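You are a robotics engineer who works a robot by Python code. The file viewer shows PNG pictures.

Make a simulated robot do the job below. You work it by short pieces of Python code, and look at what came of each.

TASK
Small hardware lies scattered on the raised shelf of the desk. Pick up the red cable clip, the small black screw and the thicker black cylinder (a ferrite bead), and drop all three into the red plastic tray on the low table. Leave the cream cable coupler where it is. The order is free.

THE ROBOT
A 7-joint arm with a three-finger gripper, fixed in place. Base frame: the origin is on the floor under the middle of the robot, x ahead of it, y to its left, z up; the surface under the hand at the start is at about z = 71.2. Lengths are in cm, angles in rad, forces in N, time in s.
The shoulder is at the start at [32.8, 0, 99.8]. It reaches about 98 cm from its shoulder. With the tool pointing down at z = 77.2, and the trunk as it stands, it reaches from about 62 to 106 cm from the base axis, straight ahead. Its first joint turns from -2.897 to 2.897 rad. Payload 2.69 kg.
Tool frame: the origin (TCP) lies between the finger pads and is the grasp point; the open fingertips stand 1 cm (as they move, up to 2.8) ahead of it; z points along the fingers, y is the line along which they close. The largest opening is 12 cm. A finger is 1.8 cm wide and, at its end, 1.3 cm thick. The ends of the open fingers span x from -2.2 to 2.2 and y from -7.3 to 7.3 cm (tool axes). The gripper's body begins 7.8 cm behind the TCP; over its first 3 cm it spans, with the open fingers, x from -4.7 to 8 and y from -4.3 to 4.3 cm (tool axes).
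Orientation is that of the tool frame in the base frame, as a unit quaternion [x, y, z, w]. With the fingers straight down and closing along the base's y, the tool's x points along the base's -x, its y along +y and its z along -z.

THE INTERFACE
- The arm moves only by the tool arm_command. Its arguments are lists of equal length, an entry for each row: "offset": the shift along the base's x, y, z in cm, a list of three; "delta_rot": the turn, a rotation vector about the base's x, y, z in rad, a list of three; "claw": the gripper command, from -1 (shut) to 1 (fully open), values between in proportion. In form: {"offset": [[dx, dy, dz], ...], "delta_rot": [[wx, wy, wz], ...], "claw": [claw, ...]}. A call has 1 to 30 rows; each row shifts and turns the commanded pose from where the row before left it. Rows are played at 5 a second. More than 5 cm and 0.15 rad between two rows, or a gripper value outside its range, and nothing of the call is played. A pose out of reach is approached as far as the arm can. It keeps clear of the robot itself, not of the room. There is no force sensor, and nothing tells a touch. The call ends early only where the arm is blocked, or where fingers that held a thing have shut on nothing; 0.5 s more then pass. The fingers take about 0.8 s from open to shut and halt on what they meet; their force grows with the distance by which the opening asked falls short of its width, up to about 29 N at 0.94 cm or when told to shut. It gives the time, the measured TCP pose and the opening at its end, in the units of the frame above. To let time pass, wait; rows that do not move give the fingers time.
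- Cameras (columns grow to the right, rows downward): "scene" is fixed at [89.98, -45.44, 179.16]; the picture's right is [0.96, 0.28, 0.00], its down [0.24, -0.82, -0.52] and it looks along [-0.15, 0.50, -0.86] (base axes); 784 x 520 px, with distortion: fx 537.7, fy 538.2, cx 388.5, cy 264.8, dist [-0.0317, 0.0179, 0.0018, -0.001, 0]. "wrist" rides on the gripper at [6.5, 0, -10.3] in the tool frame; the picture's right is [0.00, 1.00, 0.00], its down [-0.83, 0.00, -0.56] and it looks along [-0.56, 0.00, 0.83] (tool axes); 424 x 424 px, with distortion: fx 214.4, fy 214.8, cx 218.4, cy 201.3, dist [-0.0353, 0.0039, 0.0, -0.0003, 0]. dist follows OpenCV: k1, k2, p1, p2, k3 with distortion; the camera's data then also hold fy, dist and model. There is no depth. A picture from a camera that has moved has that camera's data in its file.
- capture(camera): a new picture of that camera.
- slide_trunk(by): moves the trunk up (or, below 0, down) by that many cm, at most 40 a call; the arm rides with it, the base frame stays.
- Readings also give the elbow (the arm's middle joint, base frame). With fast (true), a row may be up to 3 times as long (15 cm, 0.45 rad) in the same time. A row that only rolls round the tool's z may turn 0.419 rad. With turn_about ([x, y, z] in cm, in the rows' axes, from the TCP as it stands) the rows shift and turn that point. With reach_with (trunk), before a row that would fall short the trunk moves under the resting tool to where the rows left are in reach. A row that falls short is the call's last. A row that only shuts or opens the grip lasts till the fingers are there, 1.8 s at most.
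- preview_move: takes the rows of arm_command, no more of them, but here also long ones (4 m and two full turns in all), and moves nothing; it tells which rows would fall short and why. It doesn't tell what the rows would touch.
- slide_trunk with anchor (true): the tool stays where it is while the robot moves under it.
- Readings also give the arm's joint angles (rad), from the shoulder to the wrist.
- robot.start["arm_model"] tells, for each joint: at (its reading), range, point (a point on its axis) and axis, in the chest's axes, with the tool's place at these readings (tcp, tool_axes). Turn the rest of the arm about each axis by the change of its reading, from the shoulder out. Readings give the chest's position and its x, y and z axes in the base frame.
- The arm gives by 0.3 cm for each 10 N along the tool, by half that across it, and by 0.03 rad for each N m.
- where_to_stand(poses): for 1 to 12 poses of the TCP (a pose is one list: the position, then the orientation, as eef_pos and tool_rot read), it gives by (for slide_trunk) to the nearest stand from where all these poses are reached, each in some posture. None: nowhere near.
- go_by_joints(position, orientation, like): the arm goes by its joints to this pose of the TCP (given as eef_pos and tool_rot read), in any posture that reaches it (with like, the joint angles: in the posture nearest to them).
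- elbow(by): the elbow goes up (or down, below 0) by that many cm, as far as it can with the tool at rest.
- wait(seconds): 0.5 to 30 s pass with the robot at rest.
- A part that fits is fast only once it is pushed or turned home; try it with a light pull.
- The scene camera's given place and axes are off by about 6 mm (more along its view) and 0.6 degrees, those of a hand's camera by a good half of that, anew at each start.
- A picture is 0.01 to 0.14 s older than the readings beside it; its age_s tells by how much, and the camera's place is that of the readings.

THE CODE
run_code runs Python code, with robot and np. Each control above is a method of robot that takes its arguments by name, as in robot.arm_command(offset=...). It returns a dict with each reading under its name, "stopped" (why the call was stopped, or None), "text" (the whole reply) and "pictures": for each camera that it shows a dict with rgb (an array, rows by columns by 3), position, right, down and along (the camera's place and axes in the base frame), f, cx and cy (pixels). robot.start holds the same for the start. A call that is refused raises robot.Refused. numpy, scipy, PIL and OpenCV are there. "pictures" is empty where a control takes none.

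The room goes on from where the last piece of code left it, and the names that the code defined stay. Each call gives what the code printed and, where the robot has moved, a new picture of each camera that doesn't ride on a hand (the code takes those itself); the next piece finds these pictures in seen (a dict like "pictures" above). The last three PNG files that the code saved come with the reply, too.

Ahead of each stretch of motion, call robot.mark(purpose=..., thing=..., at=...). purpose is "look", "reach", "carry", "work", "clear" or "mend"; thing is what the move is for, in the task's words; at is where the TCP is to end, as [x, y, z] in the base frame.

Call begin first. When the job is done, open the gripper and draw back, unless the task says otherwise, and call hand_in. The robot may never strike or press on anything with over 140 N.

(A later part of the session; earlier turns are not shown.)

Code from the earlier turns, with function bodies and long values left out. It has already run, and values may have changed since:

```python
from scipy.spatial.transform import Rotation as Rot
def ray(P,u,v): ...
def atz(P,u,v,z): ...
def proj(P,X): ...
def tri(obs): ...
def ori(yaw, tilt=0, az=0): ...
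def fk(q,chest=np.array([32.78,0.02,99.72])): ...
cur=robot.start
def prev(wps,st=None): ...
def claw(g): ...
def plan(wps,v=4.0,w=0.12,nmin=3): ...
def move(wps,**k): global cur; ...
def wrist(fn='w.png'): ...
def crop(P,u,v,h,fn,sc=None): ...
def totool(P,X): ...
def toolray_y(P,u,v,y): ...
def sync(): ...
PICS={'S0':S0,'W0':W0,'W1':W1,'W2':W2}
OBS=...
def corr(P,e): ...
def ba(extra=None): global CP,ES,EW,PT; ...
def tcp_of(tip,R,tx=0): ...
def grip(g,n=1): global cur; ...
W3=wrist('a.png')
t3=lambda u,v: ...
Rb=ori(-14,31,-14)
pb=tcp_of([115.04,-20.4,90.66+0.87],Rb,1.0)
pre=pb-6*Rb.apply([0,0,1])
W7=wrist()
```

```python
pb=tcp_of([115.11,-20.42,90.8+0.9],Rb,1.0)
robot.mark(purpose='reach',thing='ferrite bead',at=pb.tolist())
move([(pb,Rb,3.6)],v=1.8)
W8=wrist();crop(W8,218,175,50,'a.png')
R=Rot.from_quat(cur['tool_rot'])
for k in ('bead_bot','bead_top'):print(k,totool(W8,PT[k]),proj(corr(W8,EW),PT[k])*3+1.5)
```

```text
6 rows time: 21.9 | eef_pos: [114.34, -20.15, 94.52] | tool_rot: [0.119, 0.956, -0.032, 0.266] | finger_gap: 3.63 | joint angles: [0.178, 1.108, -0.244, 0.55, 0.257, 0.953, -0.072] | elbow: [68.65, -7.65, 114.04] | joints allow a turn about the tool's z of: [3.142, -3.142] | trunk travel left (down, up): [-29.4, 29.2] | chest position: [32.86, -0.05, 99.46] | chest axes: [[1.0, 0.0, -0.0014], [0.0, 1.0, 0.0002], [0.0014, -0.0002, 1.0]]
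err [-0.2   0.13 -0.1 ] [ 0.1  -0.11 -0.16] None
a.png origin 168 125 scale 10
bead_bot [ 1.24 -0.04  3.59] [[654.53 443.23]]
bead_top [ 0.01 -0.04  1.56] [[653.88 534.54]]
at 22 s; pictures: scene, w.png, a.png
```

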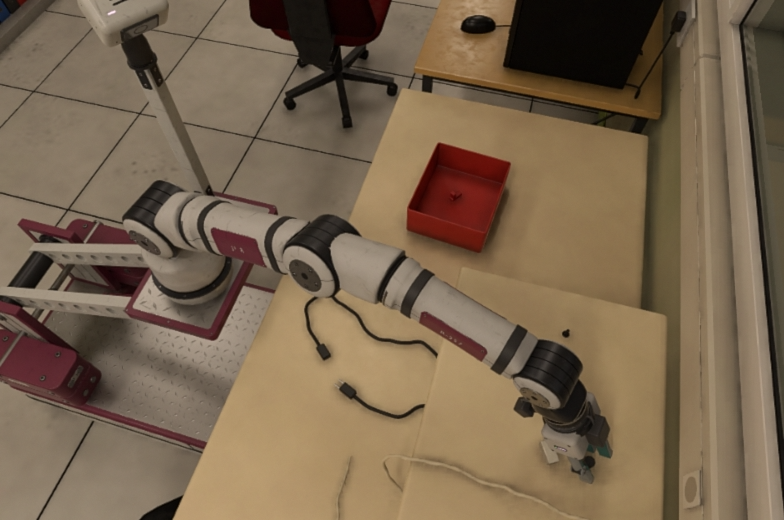

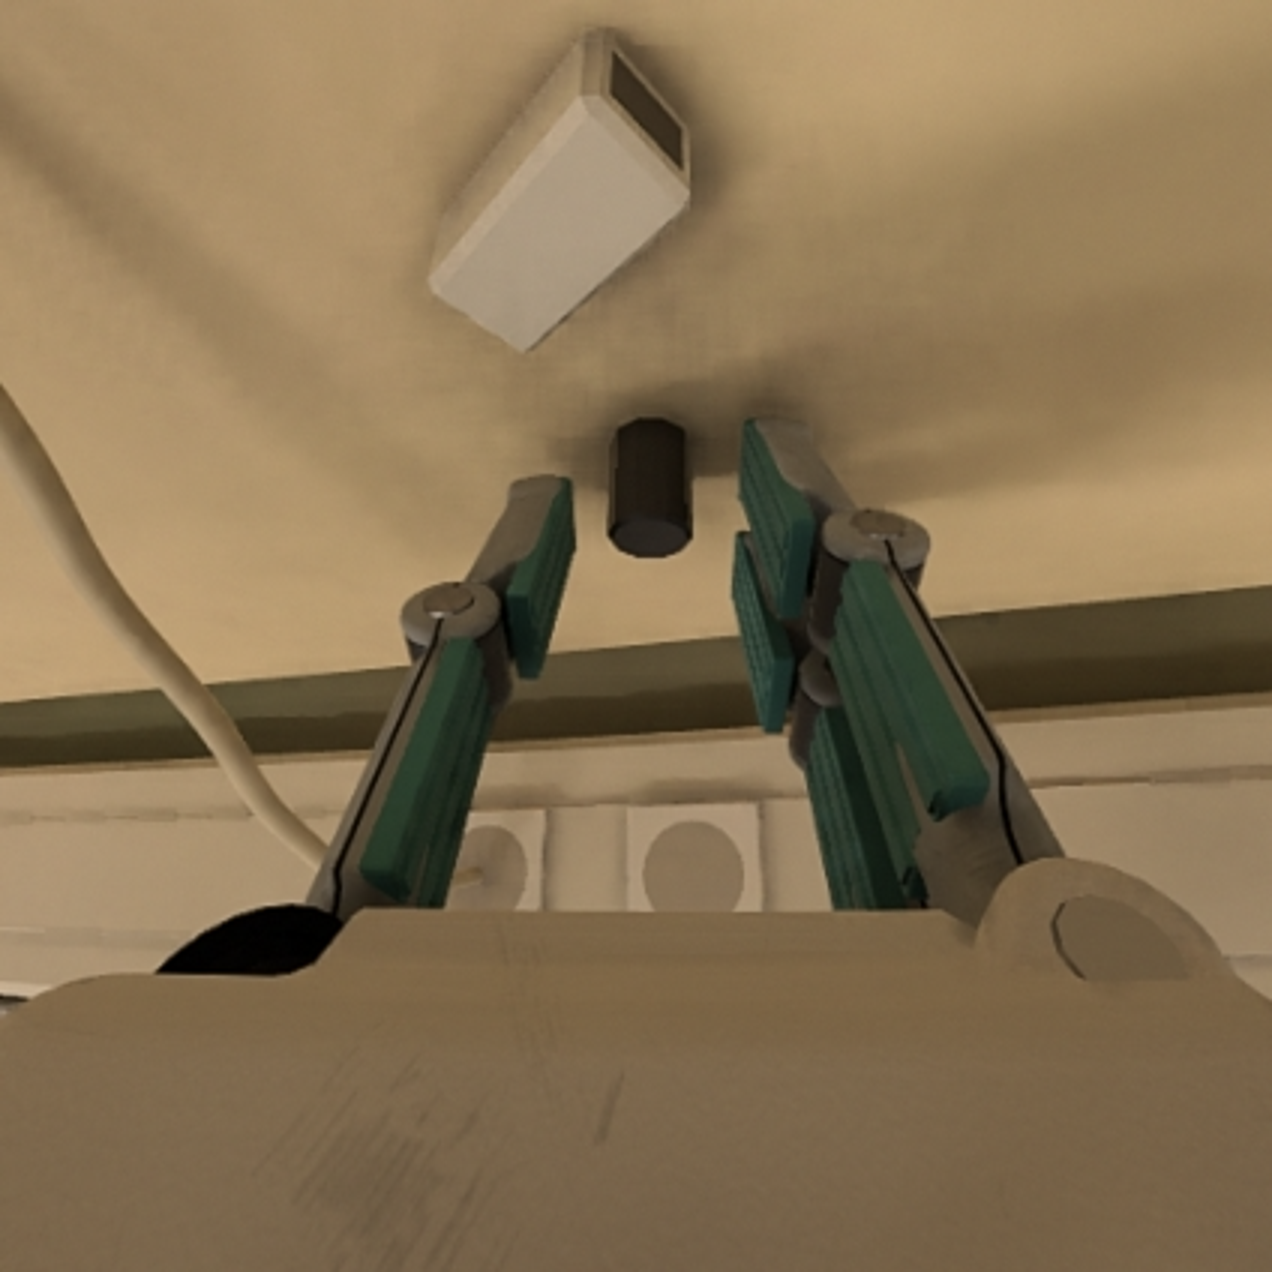

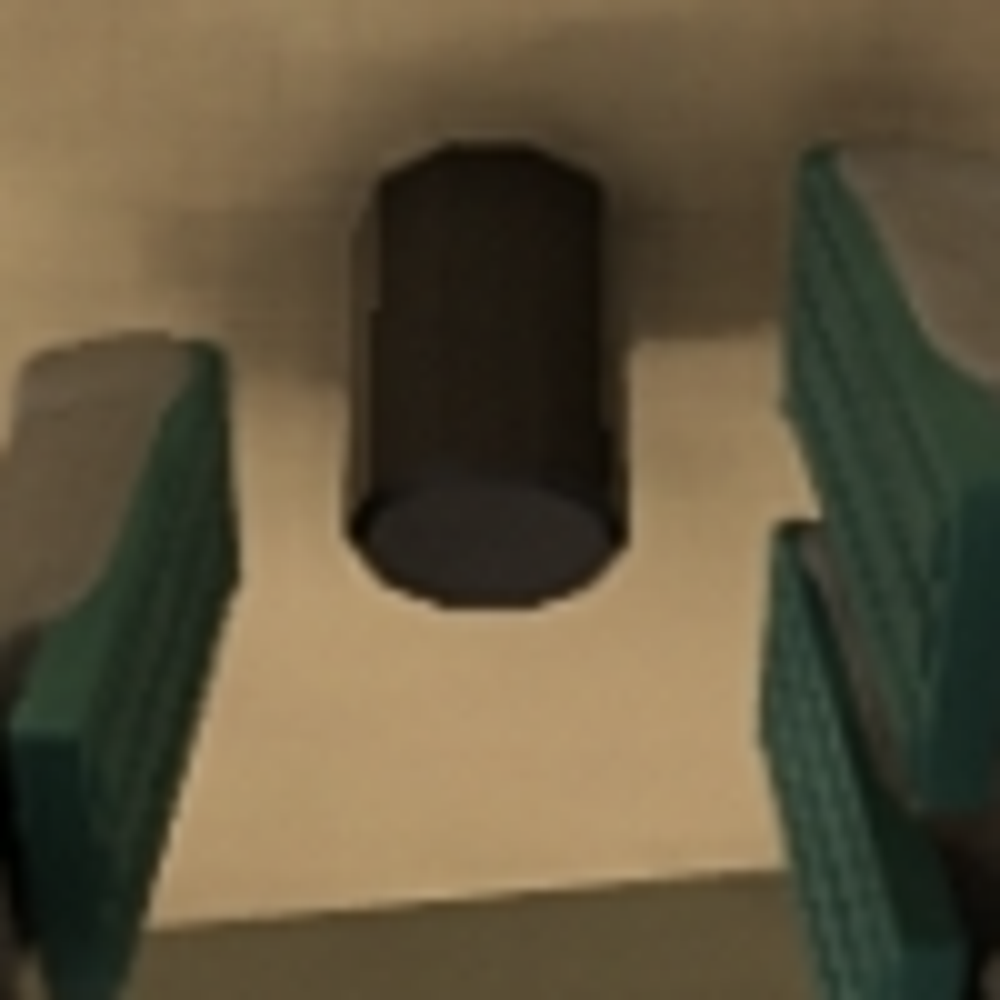

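```python
grip(0)
W9=wrist();crop(W9,218,175,50,'a.png')
```

```text
time: 23.3 | eef_pos: [114.43, -20.13, 94.57] | tool_rot: [0.119, 0.956, -0.032, 0.266] | finger_gap: 1.82 | joint angles: [0.18, 1.11, -0.243, 0.545, 0.257, 0.958, -0.072] | elbow: [68.73, -7.39, 113.68] | joints allow a turn about the tool's z of: [3.142, -3.142] | trunk travel left (down, up): [-29.4, 29.2] | chest position: [32.85, -0.05, 99.46] | chest axes: [[1.0, 0.0, -0.0013], [0.0, 1.0, 0.0001], [0.0013, -0.0001, 1.0]] None
err [-0.11  0.15 -0.05]
a.png origin 168 125 scale 10
at 23 s; pictures: scene, w.png, a.png
```

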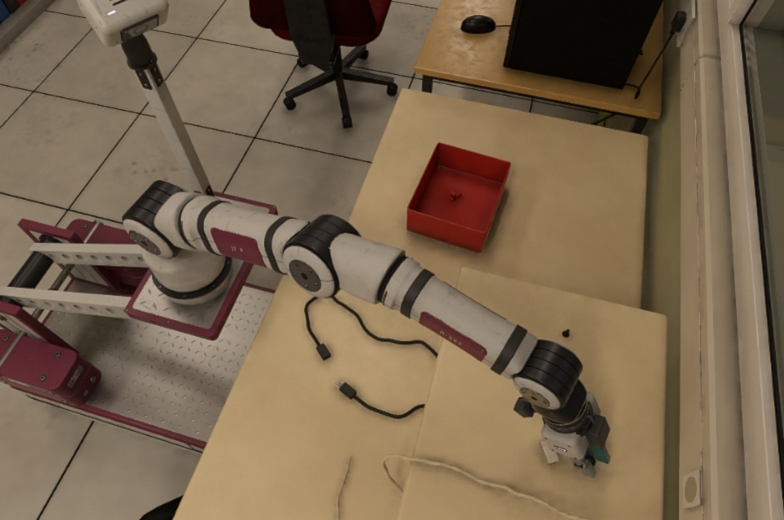

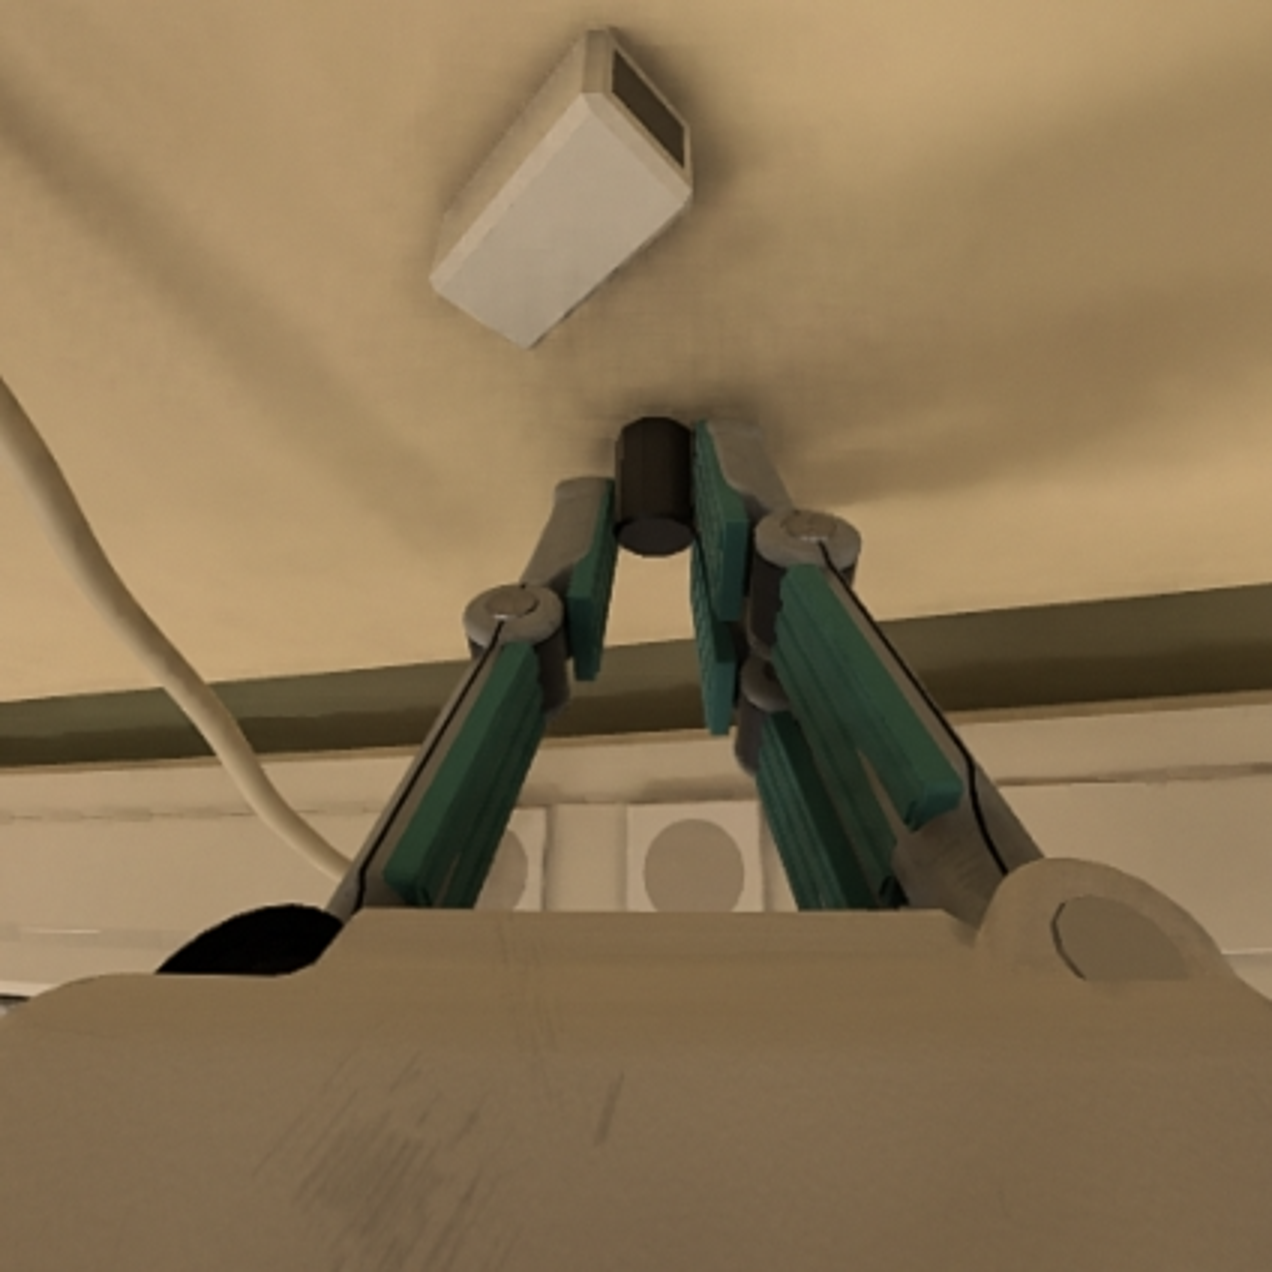

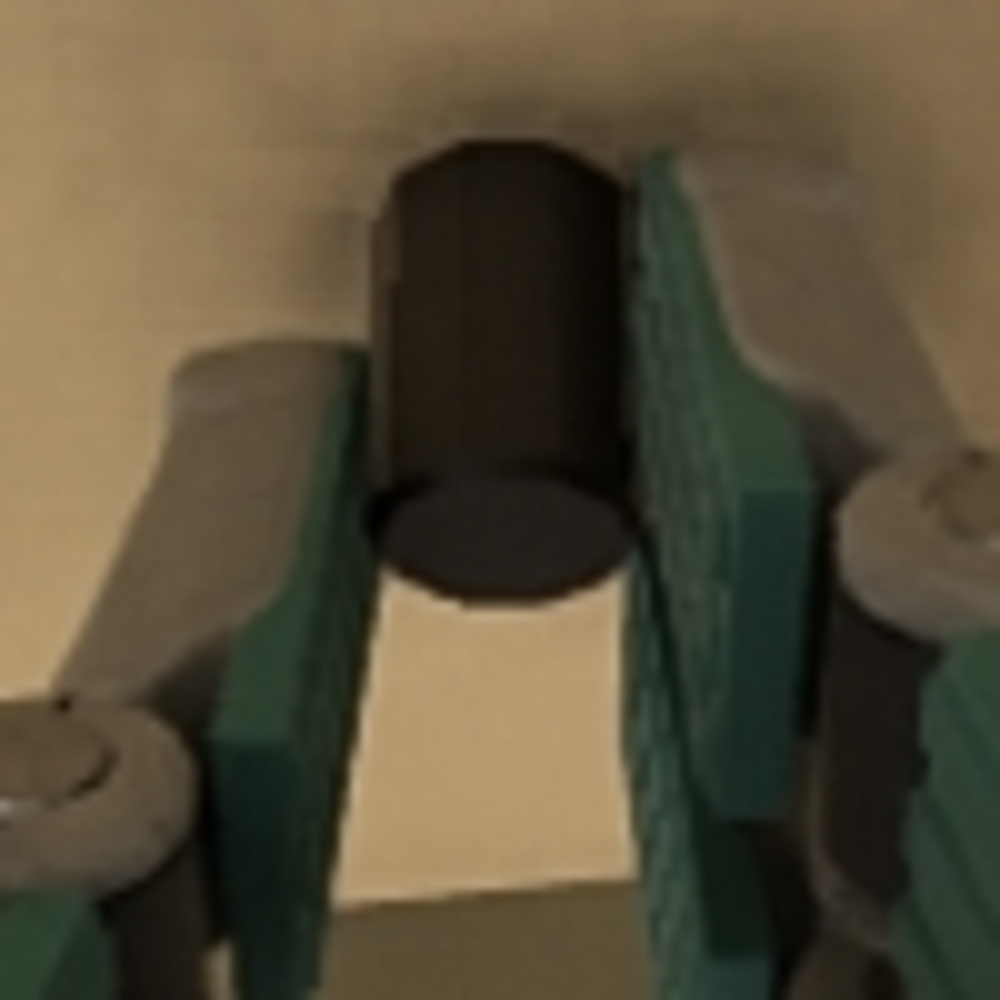

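```python
Rt=ori(25,8,35)
robot.mark(purpose='carry',thing='ferrite bead',at=[85.0,39.5,74.0])
move([([112.6,-19.5,99.6],Rb,0),([100,3,101.5],ori(2,21,2),0),([88,29,95],ori(18,11,28),0),([85,38.5,84],Rt,0),([85,39.5,74.0],Rt,0)])
W10=wrist()
```

```text
24 rows time: 29.2 | eef_pos: [84.88, 39.62, 74.38] | tool_rot: [-0.218, 0.973, 0.028, 0.066] | finger_gap: 1.82 | joint angles: [-0.696, 0.958, -0.073, 1.386, 0.091, 0.656, 0.152] | elbow: [59.1, 21.93, 119.08] | joints allow a turn about the tool's z of: [3.491, -3.84] | trunk travel left (down, up): [-29.4, 29.2] | chest position: [32.87, 0.13, 99.58] | chest axes: [[1.0, 0.0, -0.0012], [0.0, 1.0, -0.001], [0.0012, 0.001, 1.0]]
err [-0.12  0.12  0.38] [ 0.17 -0.15  0.26] None
at 29 s; pictures: scene, w.png
```

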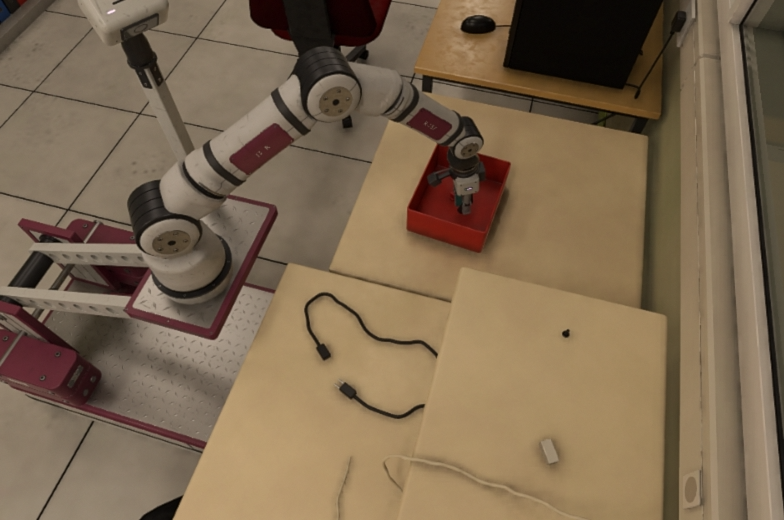

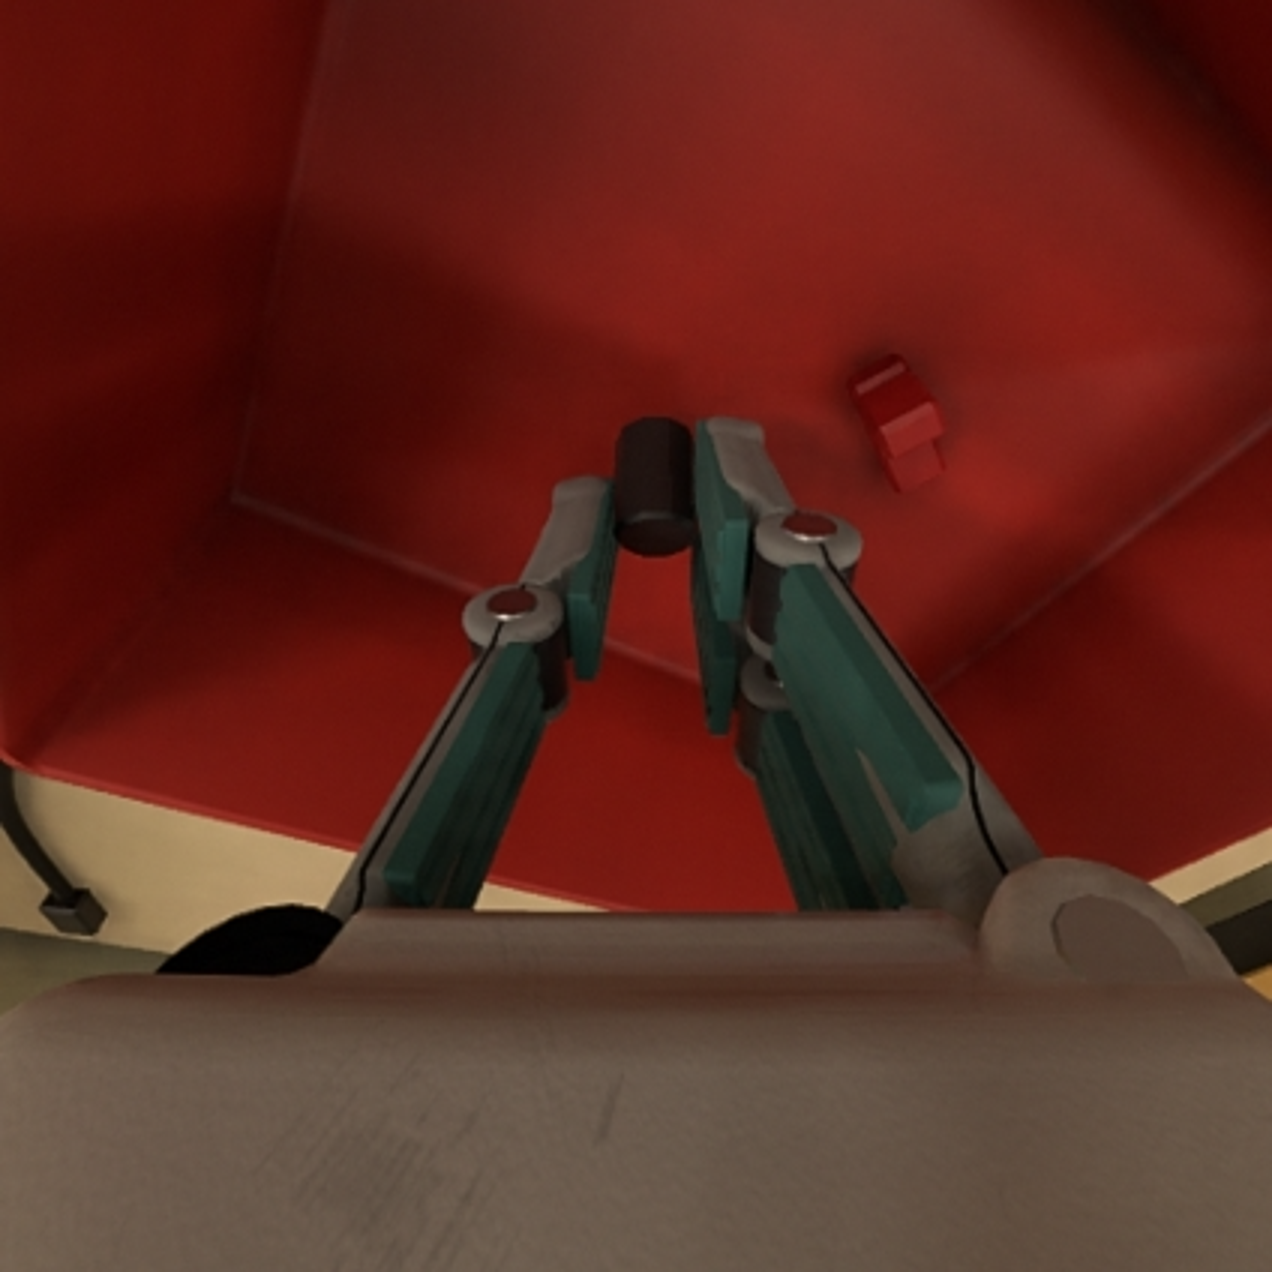

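```python
robot.mark(purpose='clear',thing='ferrite bead',at=[85,39.5,74.0])
grip(3.6)
W11=wrist('b.png')
Rs_=ori(1,18,1);ps=tcp_of([109.4,1.5,90.8+0.7],Rs_,0.8);pre=ps-4.5*Rs_.apply([0,0,1]);print(ps,pre)
robot.mark(purpose='reach',thing='small black screw',at=ps.tolist())
move([([85,38.5,84],Rt,3.6),([89,29,96],ori(18,11,26),3.4),([103,7,101],ori(4,17,5),3.0),(pre,Rs_,3.0)])
W12=wrist();crop(W12,218,160,40,'a.png')
```

```text
time: 29.8 | eef_pos: [84.87, 39.65, 74.19] | tool_rot: [-0.218, 0.973, 0.028, 0.065] | finger_gap: 3.55 | joint angles: [-0.695, 0.96, -0.073, 1.381, 0.091, 0.661, 0.15] | elbow: [59.37, 21.99, 118.94] | joints allow a turn about the tool's z of: [3.491, -3.84] | trunk travel left (down, up): [-29.4, 29.2] | chest position: [32.87, 0.13, 99.57] | chest axes: [[1.0, 0.0, -0.0013], [0.0, 1.0, -0.001], [0.0013, 0.001, 1.0]] None
err [-0.13  0.15  0.19]
[109.3    1.5   94.41] [107.91   1.47  98.69]
18 rows time: 34.6 | eef_pos: [108.09, 1.81, 98.59] | tool_rot: [-0.011, 0.988, -0.001, 0.156] | finger_gap: 2.96 | joint angles: [-0.094, 0.892, -0.182, 0.803, 0.157, 1.14, -0.063] | elbow: [65.62, 2.37, 121.63] | joints allow a turn about the tool's z of: [3.316, -3.142] | trunk travel left (down, up): [-29.4, 29.2] | chest position: [32.87, 0.01, 99.6] | chest axes: [[1.0, -0.0001, -0.0014], [0.0001, 1.0, -0.0003], [0.0014, 0.0003, 1.0]]
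err [ 0.18  0.34 -0.1 ] [-0.31  0.05  0.23] None
a.png origin 178 120 scale 12
at 35 s; pictures: scene, b.png, w.png, a.png
```

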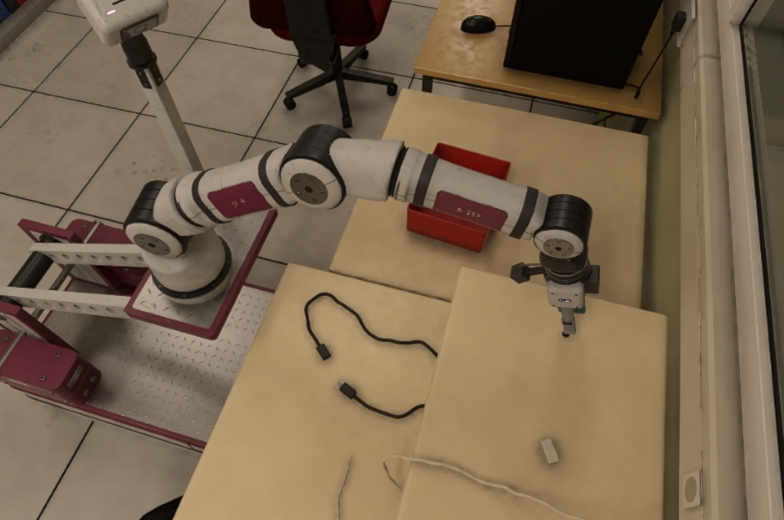

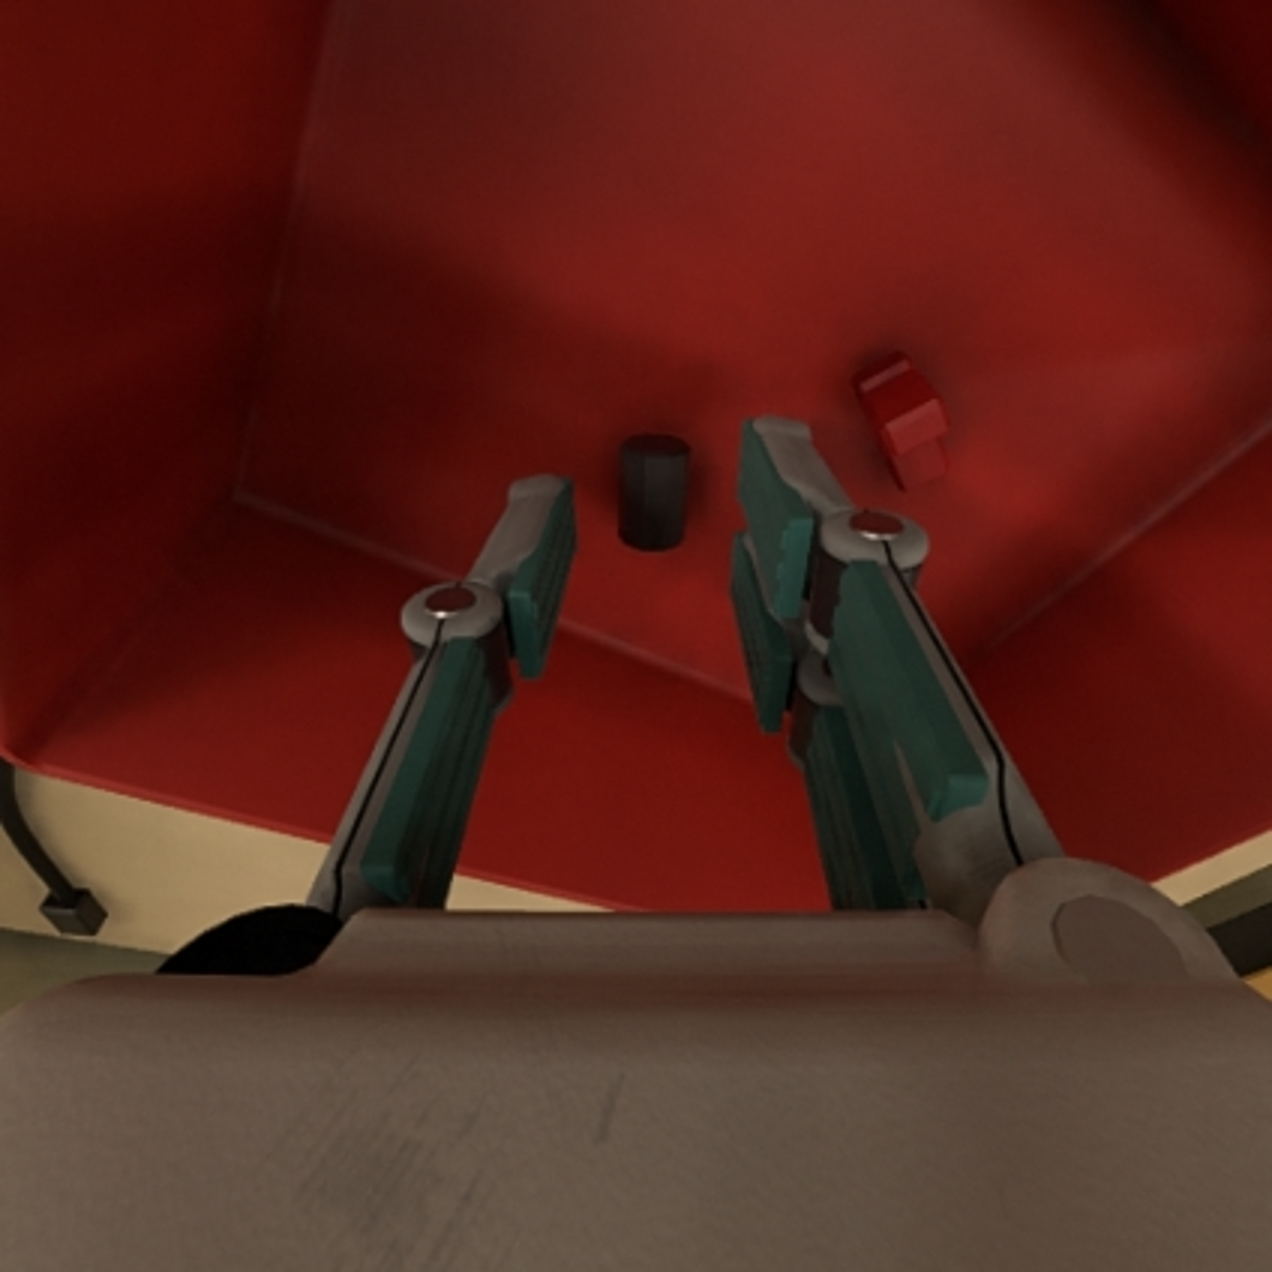

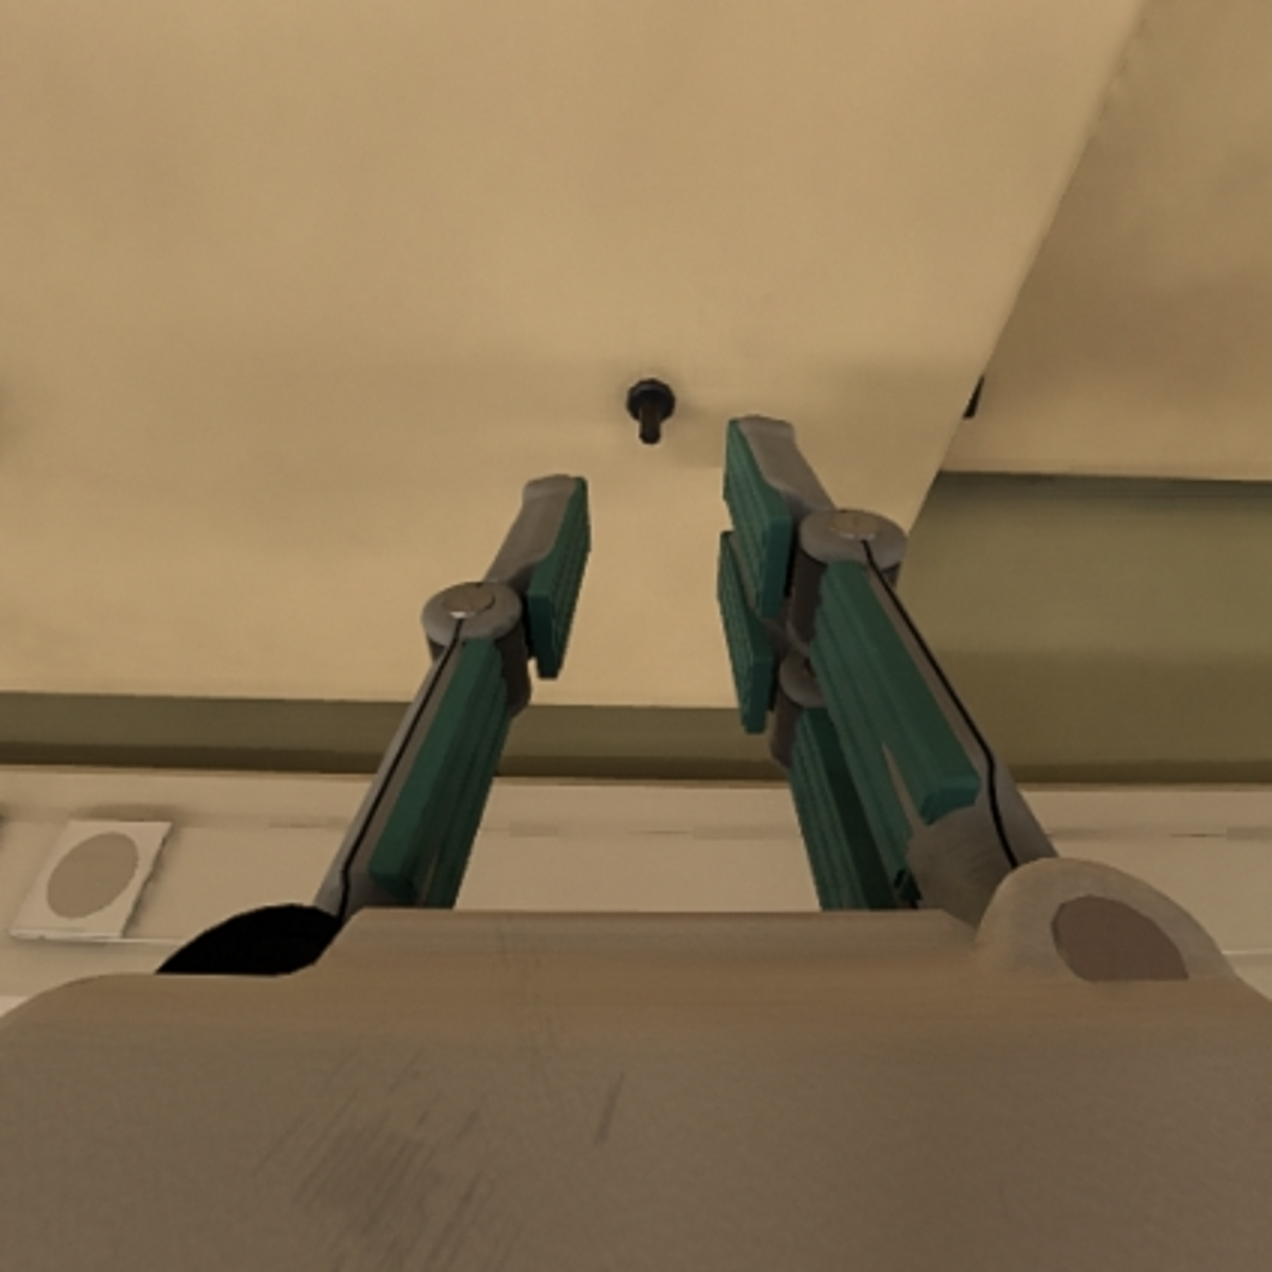

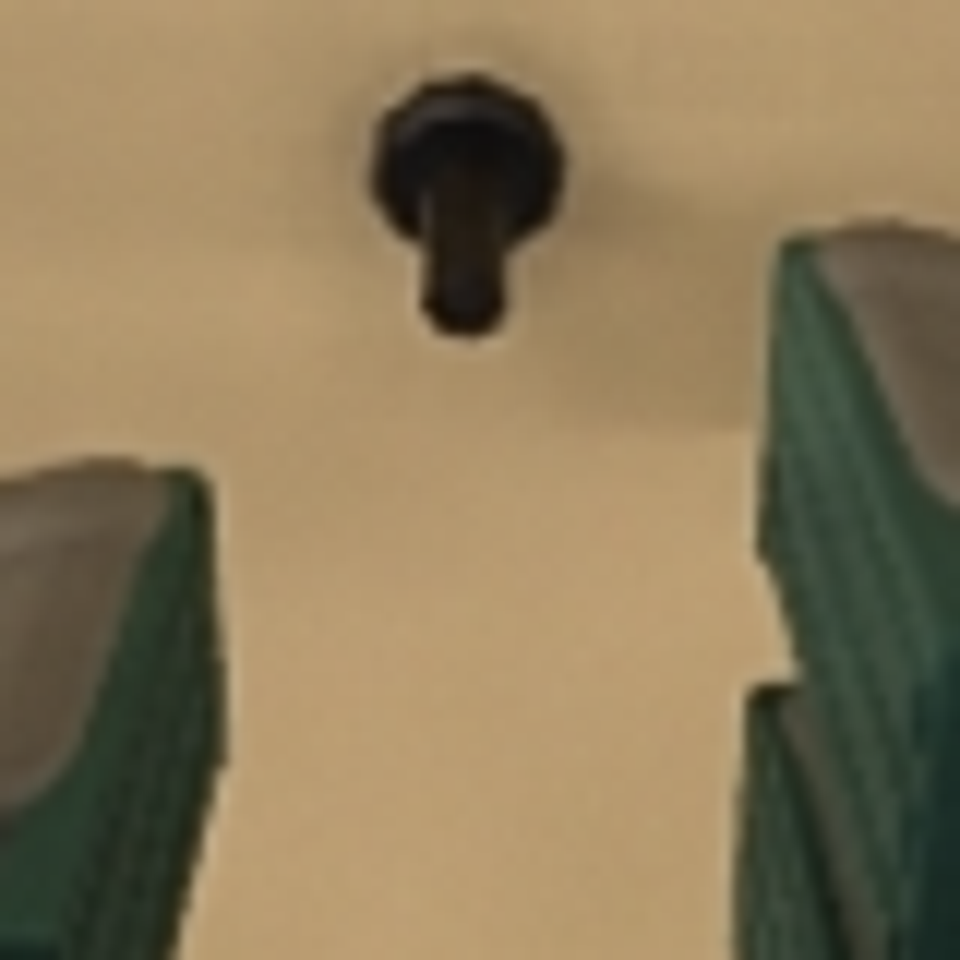

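```python
W12=wrist();crop(W12,218,140,20,'a.png',24)
print(totool(W12,W12['position']))
PICS['W12']=W12;PICS['W8']=W8
OBS['bead_top']['W8']=(168+488/10-.5,125+538/10-.5);OBS['bead_bot']['W8']=(168+488/10-.5,125+232/10-.5);OBS['coup1']['W8']=t3(523,353)
c12=lambda u,v:(178+u/12-.5,120+v/12-.5)
OBS['screw']['W12']=c12(468,166)
OBS['screw_top']={'W12':c12(464,305),'S0':(460+540/5-.5,300+153/5-.5)}
ba(lambda X:(X['screw_top']-X['screw'])[:2]/.03)
C=CP['W12'];dd=(PT['screw']-C['position'])@C['along'];print('head dia',195/12*dd/214.4,'shank',84/12*(dd-1)/214.4)
print(totool(W12,PT['screw']),totool(W12,PT['screw_top']))
```

```text
a.png origin 198 120 scale 24
[  6.49  -0.04 -10.42]
cost 11.24675830560654 171 max 2.067722450672314
ES [-0.03 -0.14 -1.45] [ 0.44 -0.08  0.21] EW [ 0.04  0.12 -0.1 ] [-0.21 -0.12 -0.03]
clip_near [100.75 -24.14  90.85] [0.06 0.06 0.15] {'W1': [-0.1, -0.0], 'W2': [0.1, 0.2], 'W3': [0.0, -0.1]}
clip_fr [101.73 -20.62  91.23] [0.08 0.09 0.18] {'W1': [0.1, 0.2], 'W2': [0.1, -0.0], 'S0': [0.0, -0.2], 'W3': [-0.2, -0.2]}
clip_fl [103.01 -21.23  91.23] [0.08 0.09 0.18] {'W2': [-0.1, 0.0], 'S0': [0.0, -0.2], 'W3': [0.1, -0.1]}
bead_top [115.09 -20.39  93.21] [0.1  0.06 0.11] {'W1': [0.1, -0.3], 'W2': [-0.0, -0.0], 'S0': [0.1, 0.2], 'W4': [-0.1, 0.7], 'W7': [-0.1, -0.4], 'W3': [-0.1, 0.3], 'W8': [0.0, -0.2]}
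bead_bot [115.08 -20.39  90.82] [0.1  0.06 0.12] {'W1': [0.1, 0.0], 'W2': [-0.2, 0.4], 'S0': [-0.5, 0.3], 'W4': [-0.1, -0.2], 'W7': [-0.1, 0.4], 'W3': [0.0, -0.1], 'W8': [0.2, -0.2]}
screw [109.41   1.58  91.04] [0.11 0.08 0.14] {'W1': [0.2, -0.0], 'S0': [0.0, -0.0], 'W12': [-0.1, 0.1]}
plug2 [ 71.43 -13.7   71.94] [0.17 0.14 0.24] {'S0': [0.1, 0.4], 'W0': [-0.0, -0.2], 'W1': [0.2, 0.2]}
plug1 [63.7  -6.96 71.88] [0.2  0.19 0.29] {'S0': [0.0, -0.2], 'W0': [-0.2, -0.0]}
deskc [47.52 12.33 70.84] [0.24 0.3  0.41] {'S0': [-0.3, -0.1], 'W0': [0.0, 0.3]}
tray_b [71.91 31.52 68.28] [0.3  0.57 0.59] {'S0': [-0.3, 0.1], 'W1': [-0.1, -0.0], 'W2': [-0.1, 0.3]}
tray_r [71.84 32.08 76.62] [0.3  0.53 0.51] {'S0': [0.4, -0.1], 'W2': [0.2, -0.2]}
coup1 [110.57 -21.28  92.44] [0.09 0.06 0.12] {'W7': [-0.0, -0.2], 'W4': [0.2, -0.2], 'W8': [0.0, 0.3]}
screw_top [109.41   1.58  92.58] [0.11 0.08 0.16] {'W12': [-0.1, -0.1], 'S0': [0.3, -0.2]}
[[0.8, 0.7], [0.4, -0.4], [-0.3, 0.2], [0.0, 0.1], [-0.2, 0.1], [-0.0, -0.4]]
head dia 1.3674578371799064 shank 0.556409506900001
[ 1.08 -0.22  7.59] [ 0.6  -0.23  6.12]
at 35 s; pictures: w.png, a.png
```

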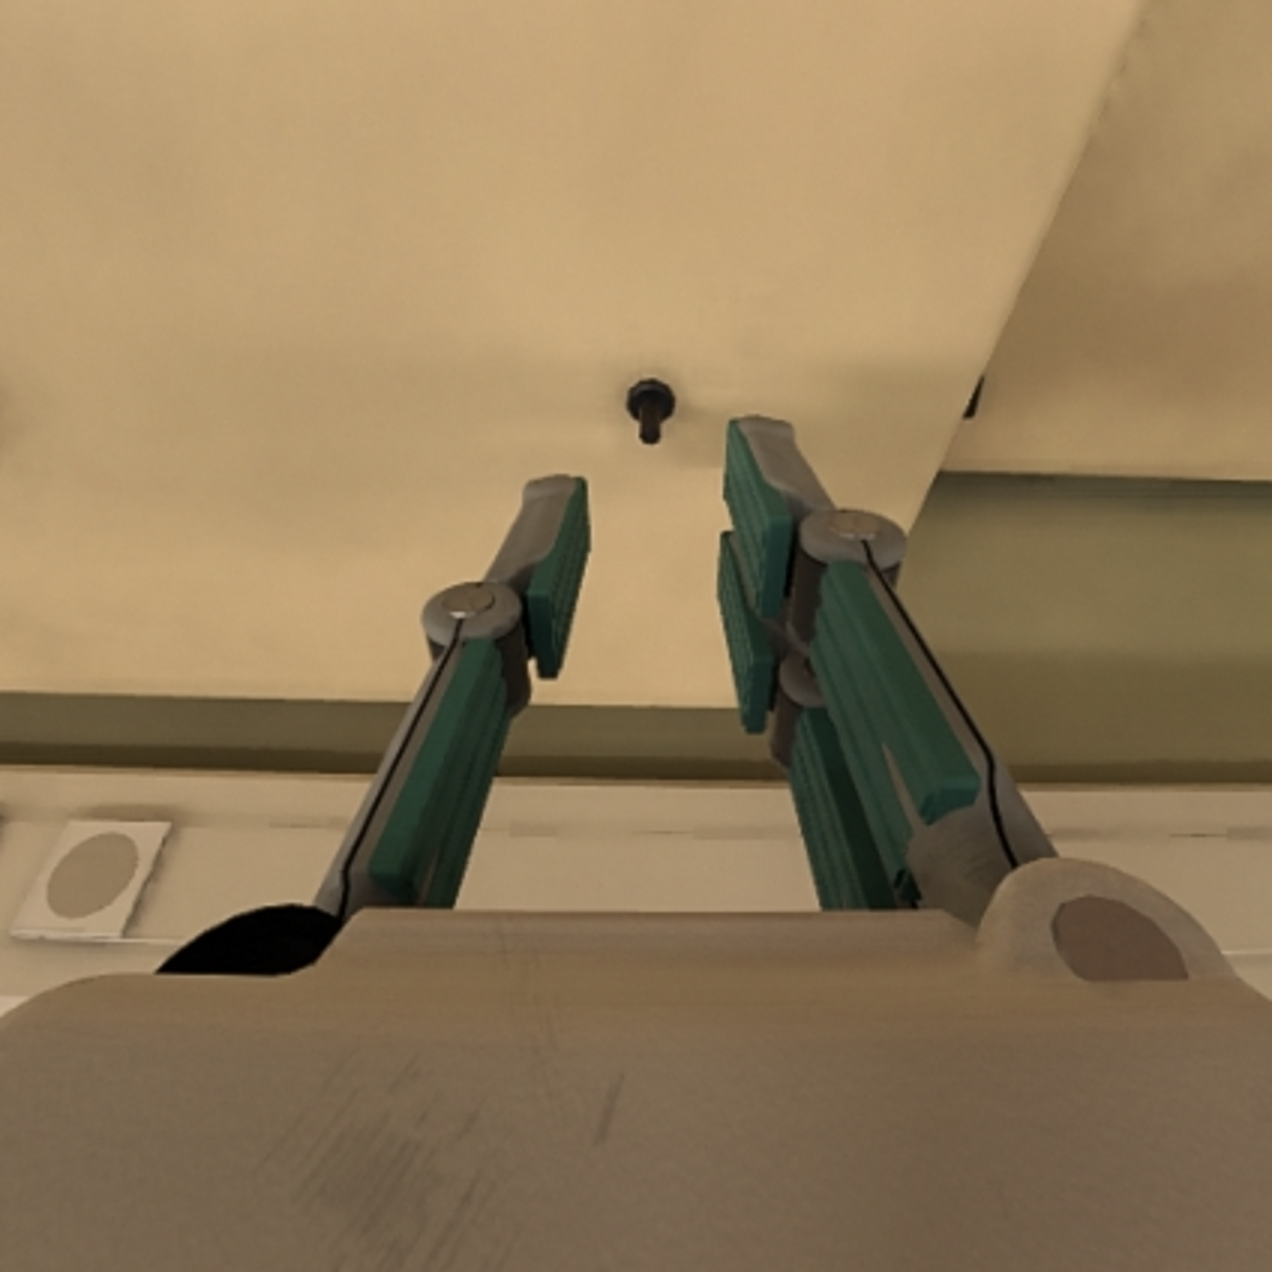

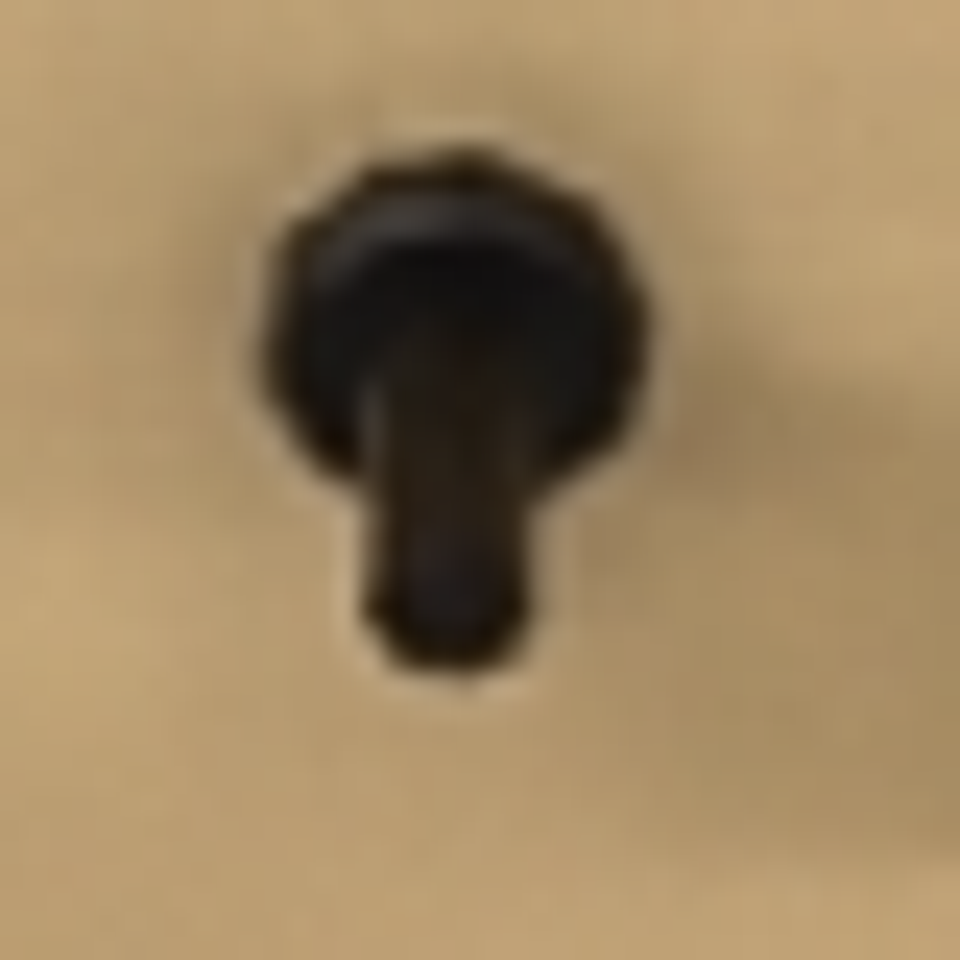

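```python
ps=tcp_of([109.43,1.47,91.62],Rs_,0.82)
robot.mark(purpose='reach',thing='small black screw',at=ps.tolist())
move([(ps,Rs_,2.0)],v=1.3)
W13=wrist();crop(W13,218,165,32,'a.png',15)
print(totool(W13,W13['position']))
for k in ('screw','screw_top'):print(k,totool(W13,PT[k]),(proj(corr(W13,EW),PT[k])-[186,133]+.5)*15)
```

```text
6 rows time: 36.3 | eef_pos: [109.24, 1.63, 94.77] | tool_rot: [-0.011, 0.987, 0.0, 0.16] | finger_gap: 2.07 | joint angles: [-0.089, 0.948, -0.175, 0.808, 0.162, 1.073, -0.066] | elbow: [66.87, 2.3, 119.65] | joints allow a turn about the tool's z of: [3.316, -3.142] | trunk travel left (down, up): [-29.4, 29.2] | chest position: [32.87, 0.01, 99.6] | chest axes: [[1.0, 0.0, -0.0014], [0.0, 1.0, -0.0002], [0.0014, 0.0002, 1.0]]
err [-0.1   0.16  0.23] [-0.19 -0.42  0.25] None
a.png origin 186 133 scale 15
[  6.51  -0.01 -10.23]
screw [ 1.02 -0.04  3.59] [[480.68 307.59]]
screw_top [ 0.53 -0.05  2.13] [[477.31 544.15]]
at 36 s; pictures: scene, w.png, a.png
```

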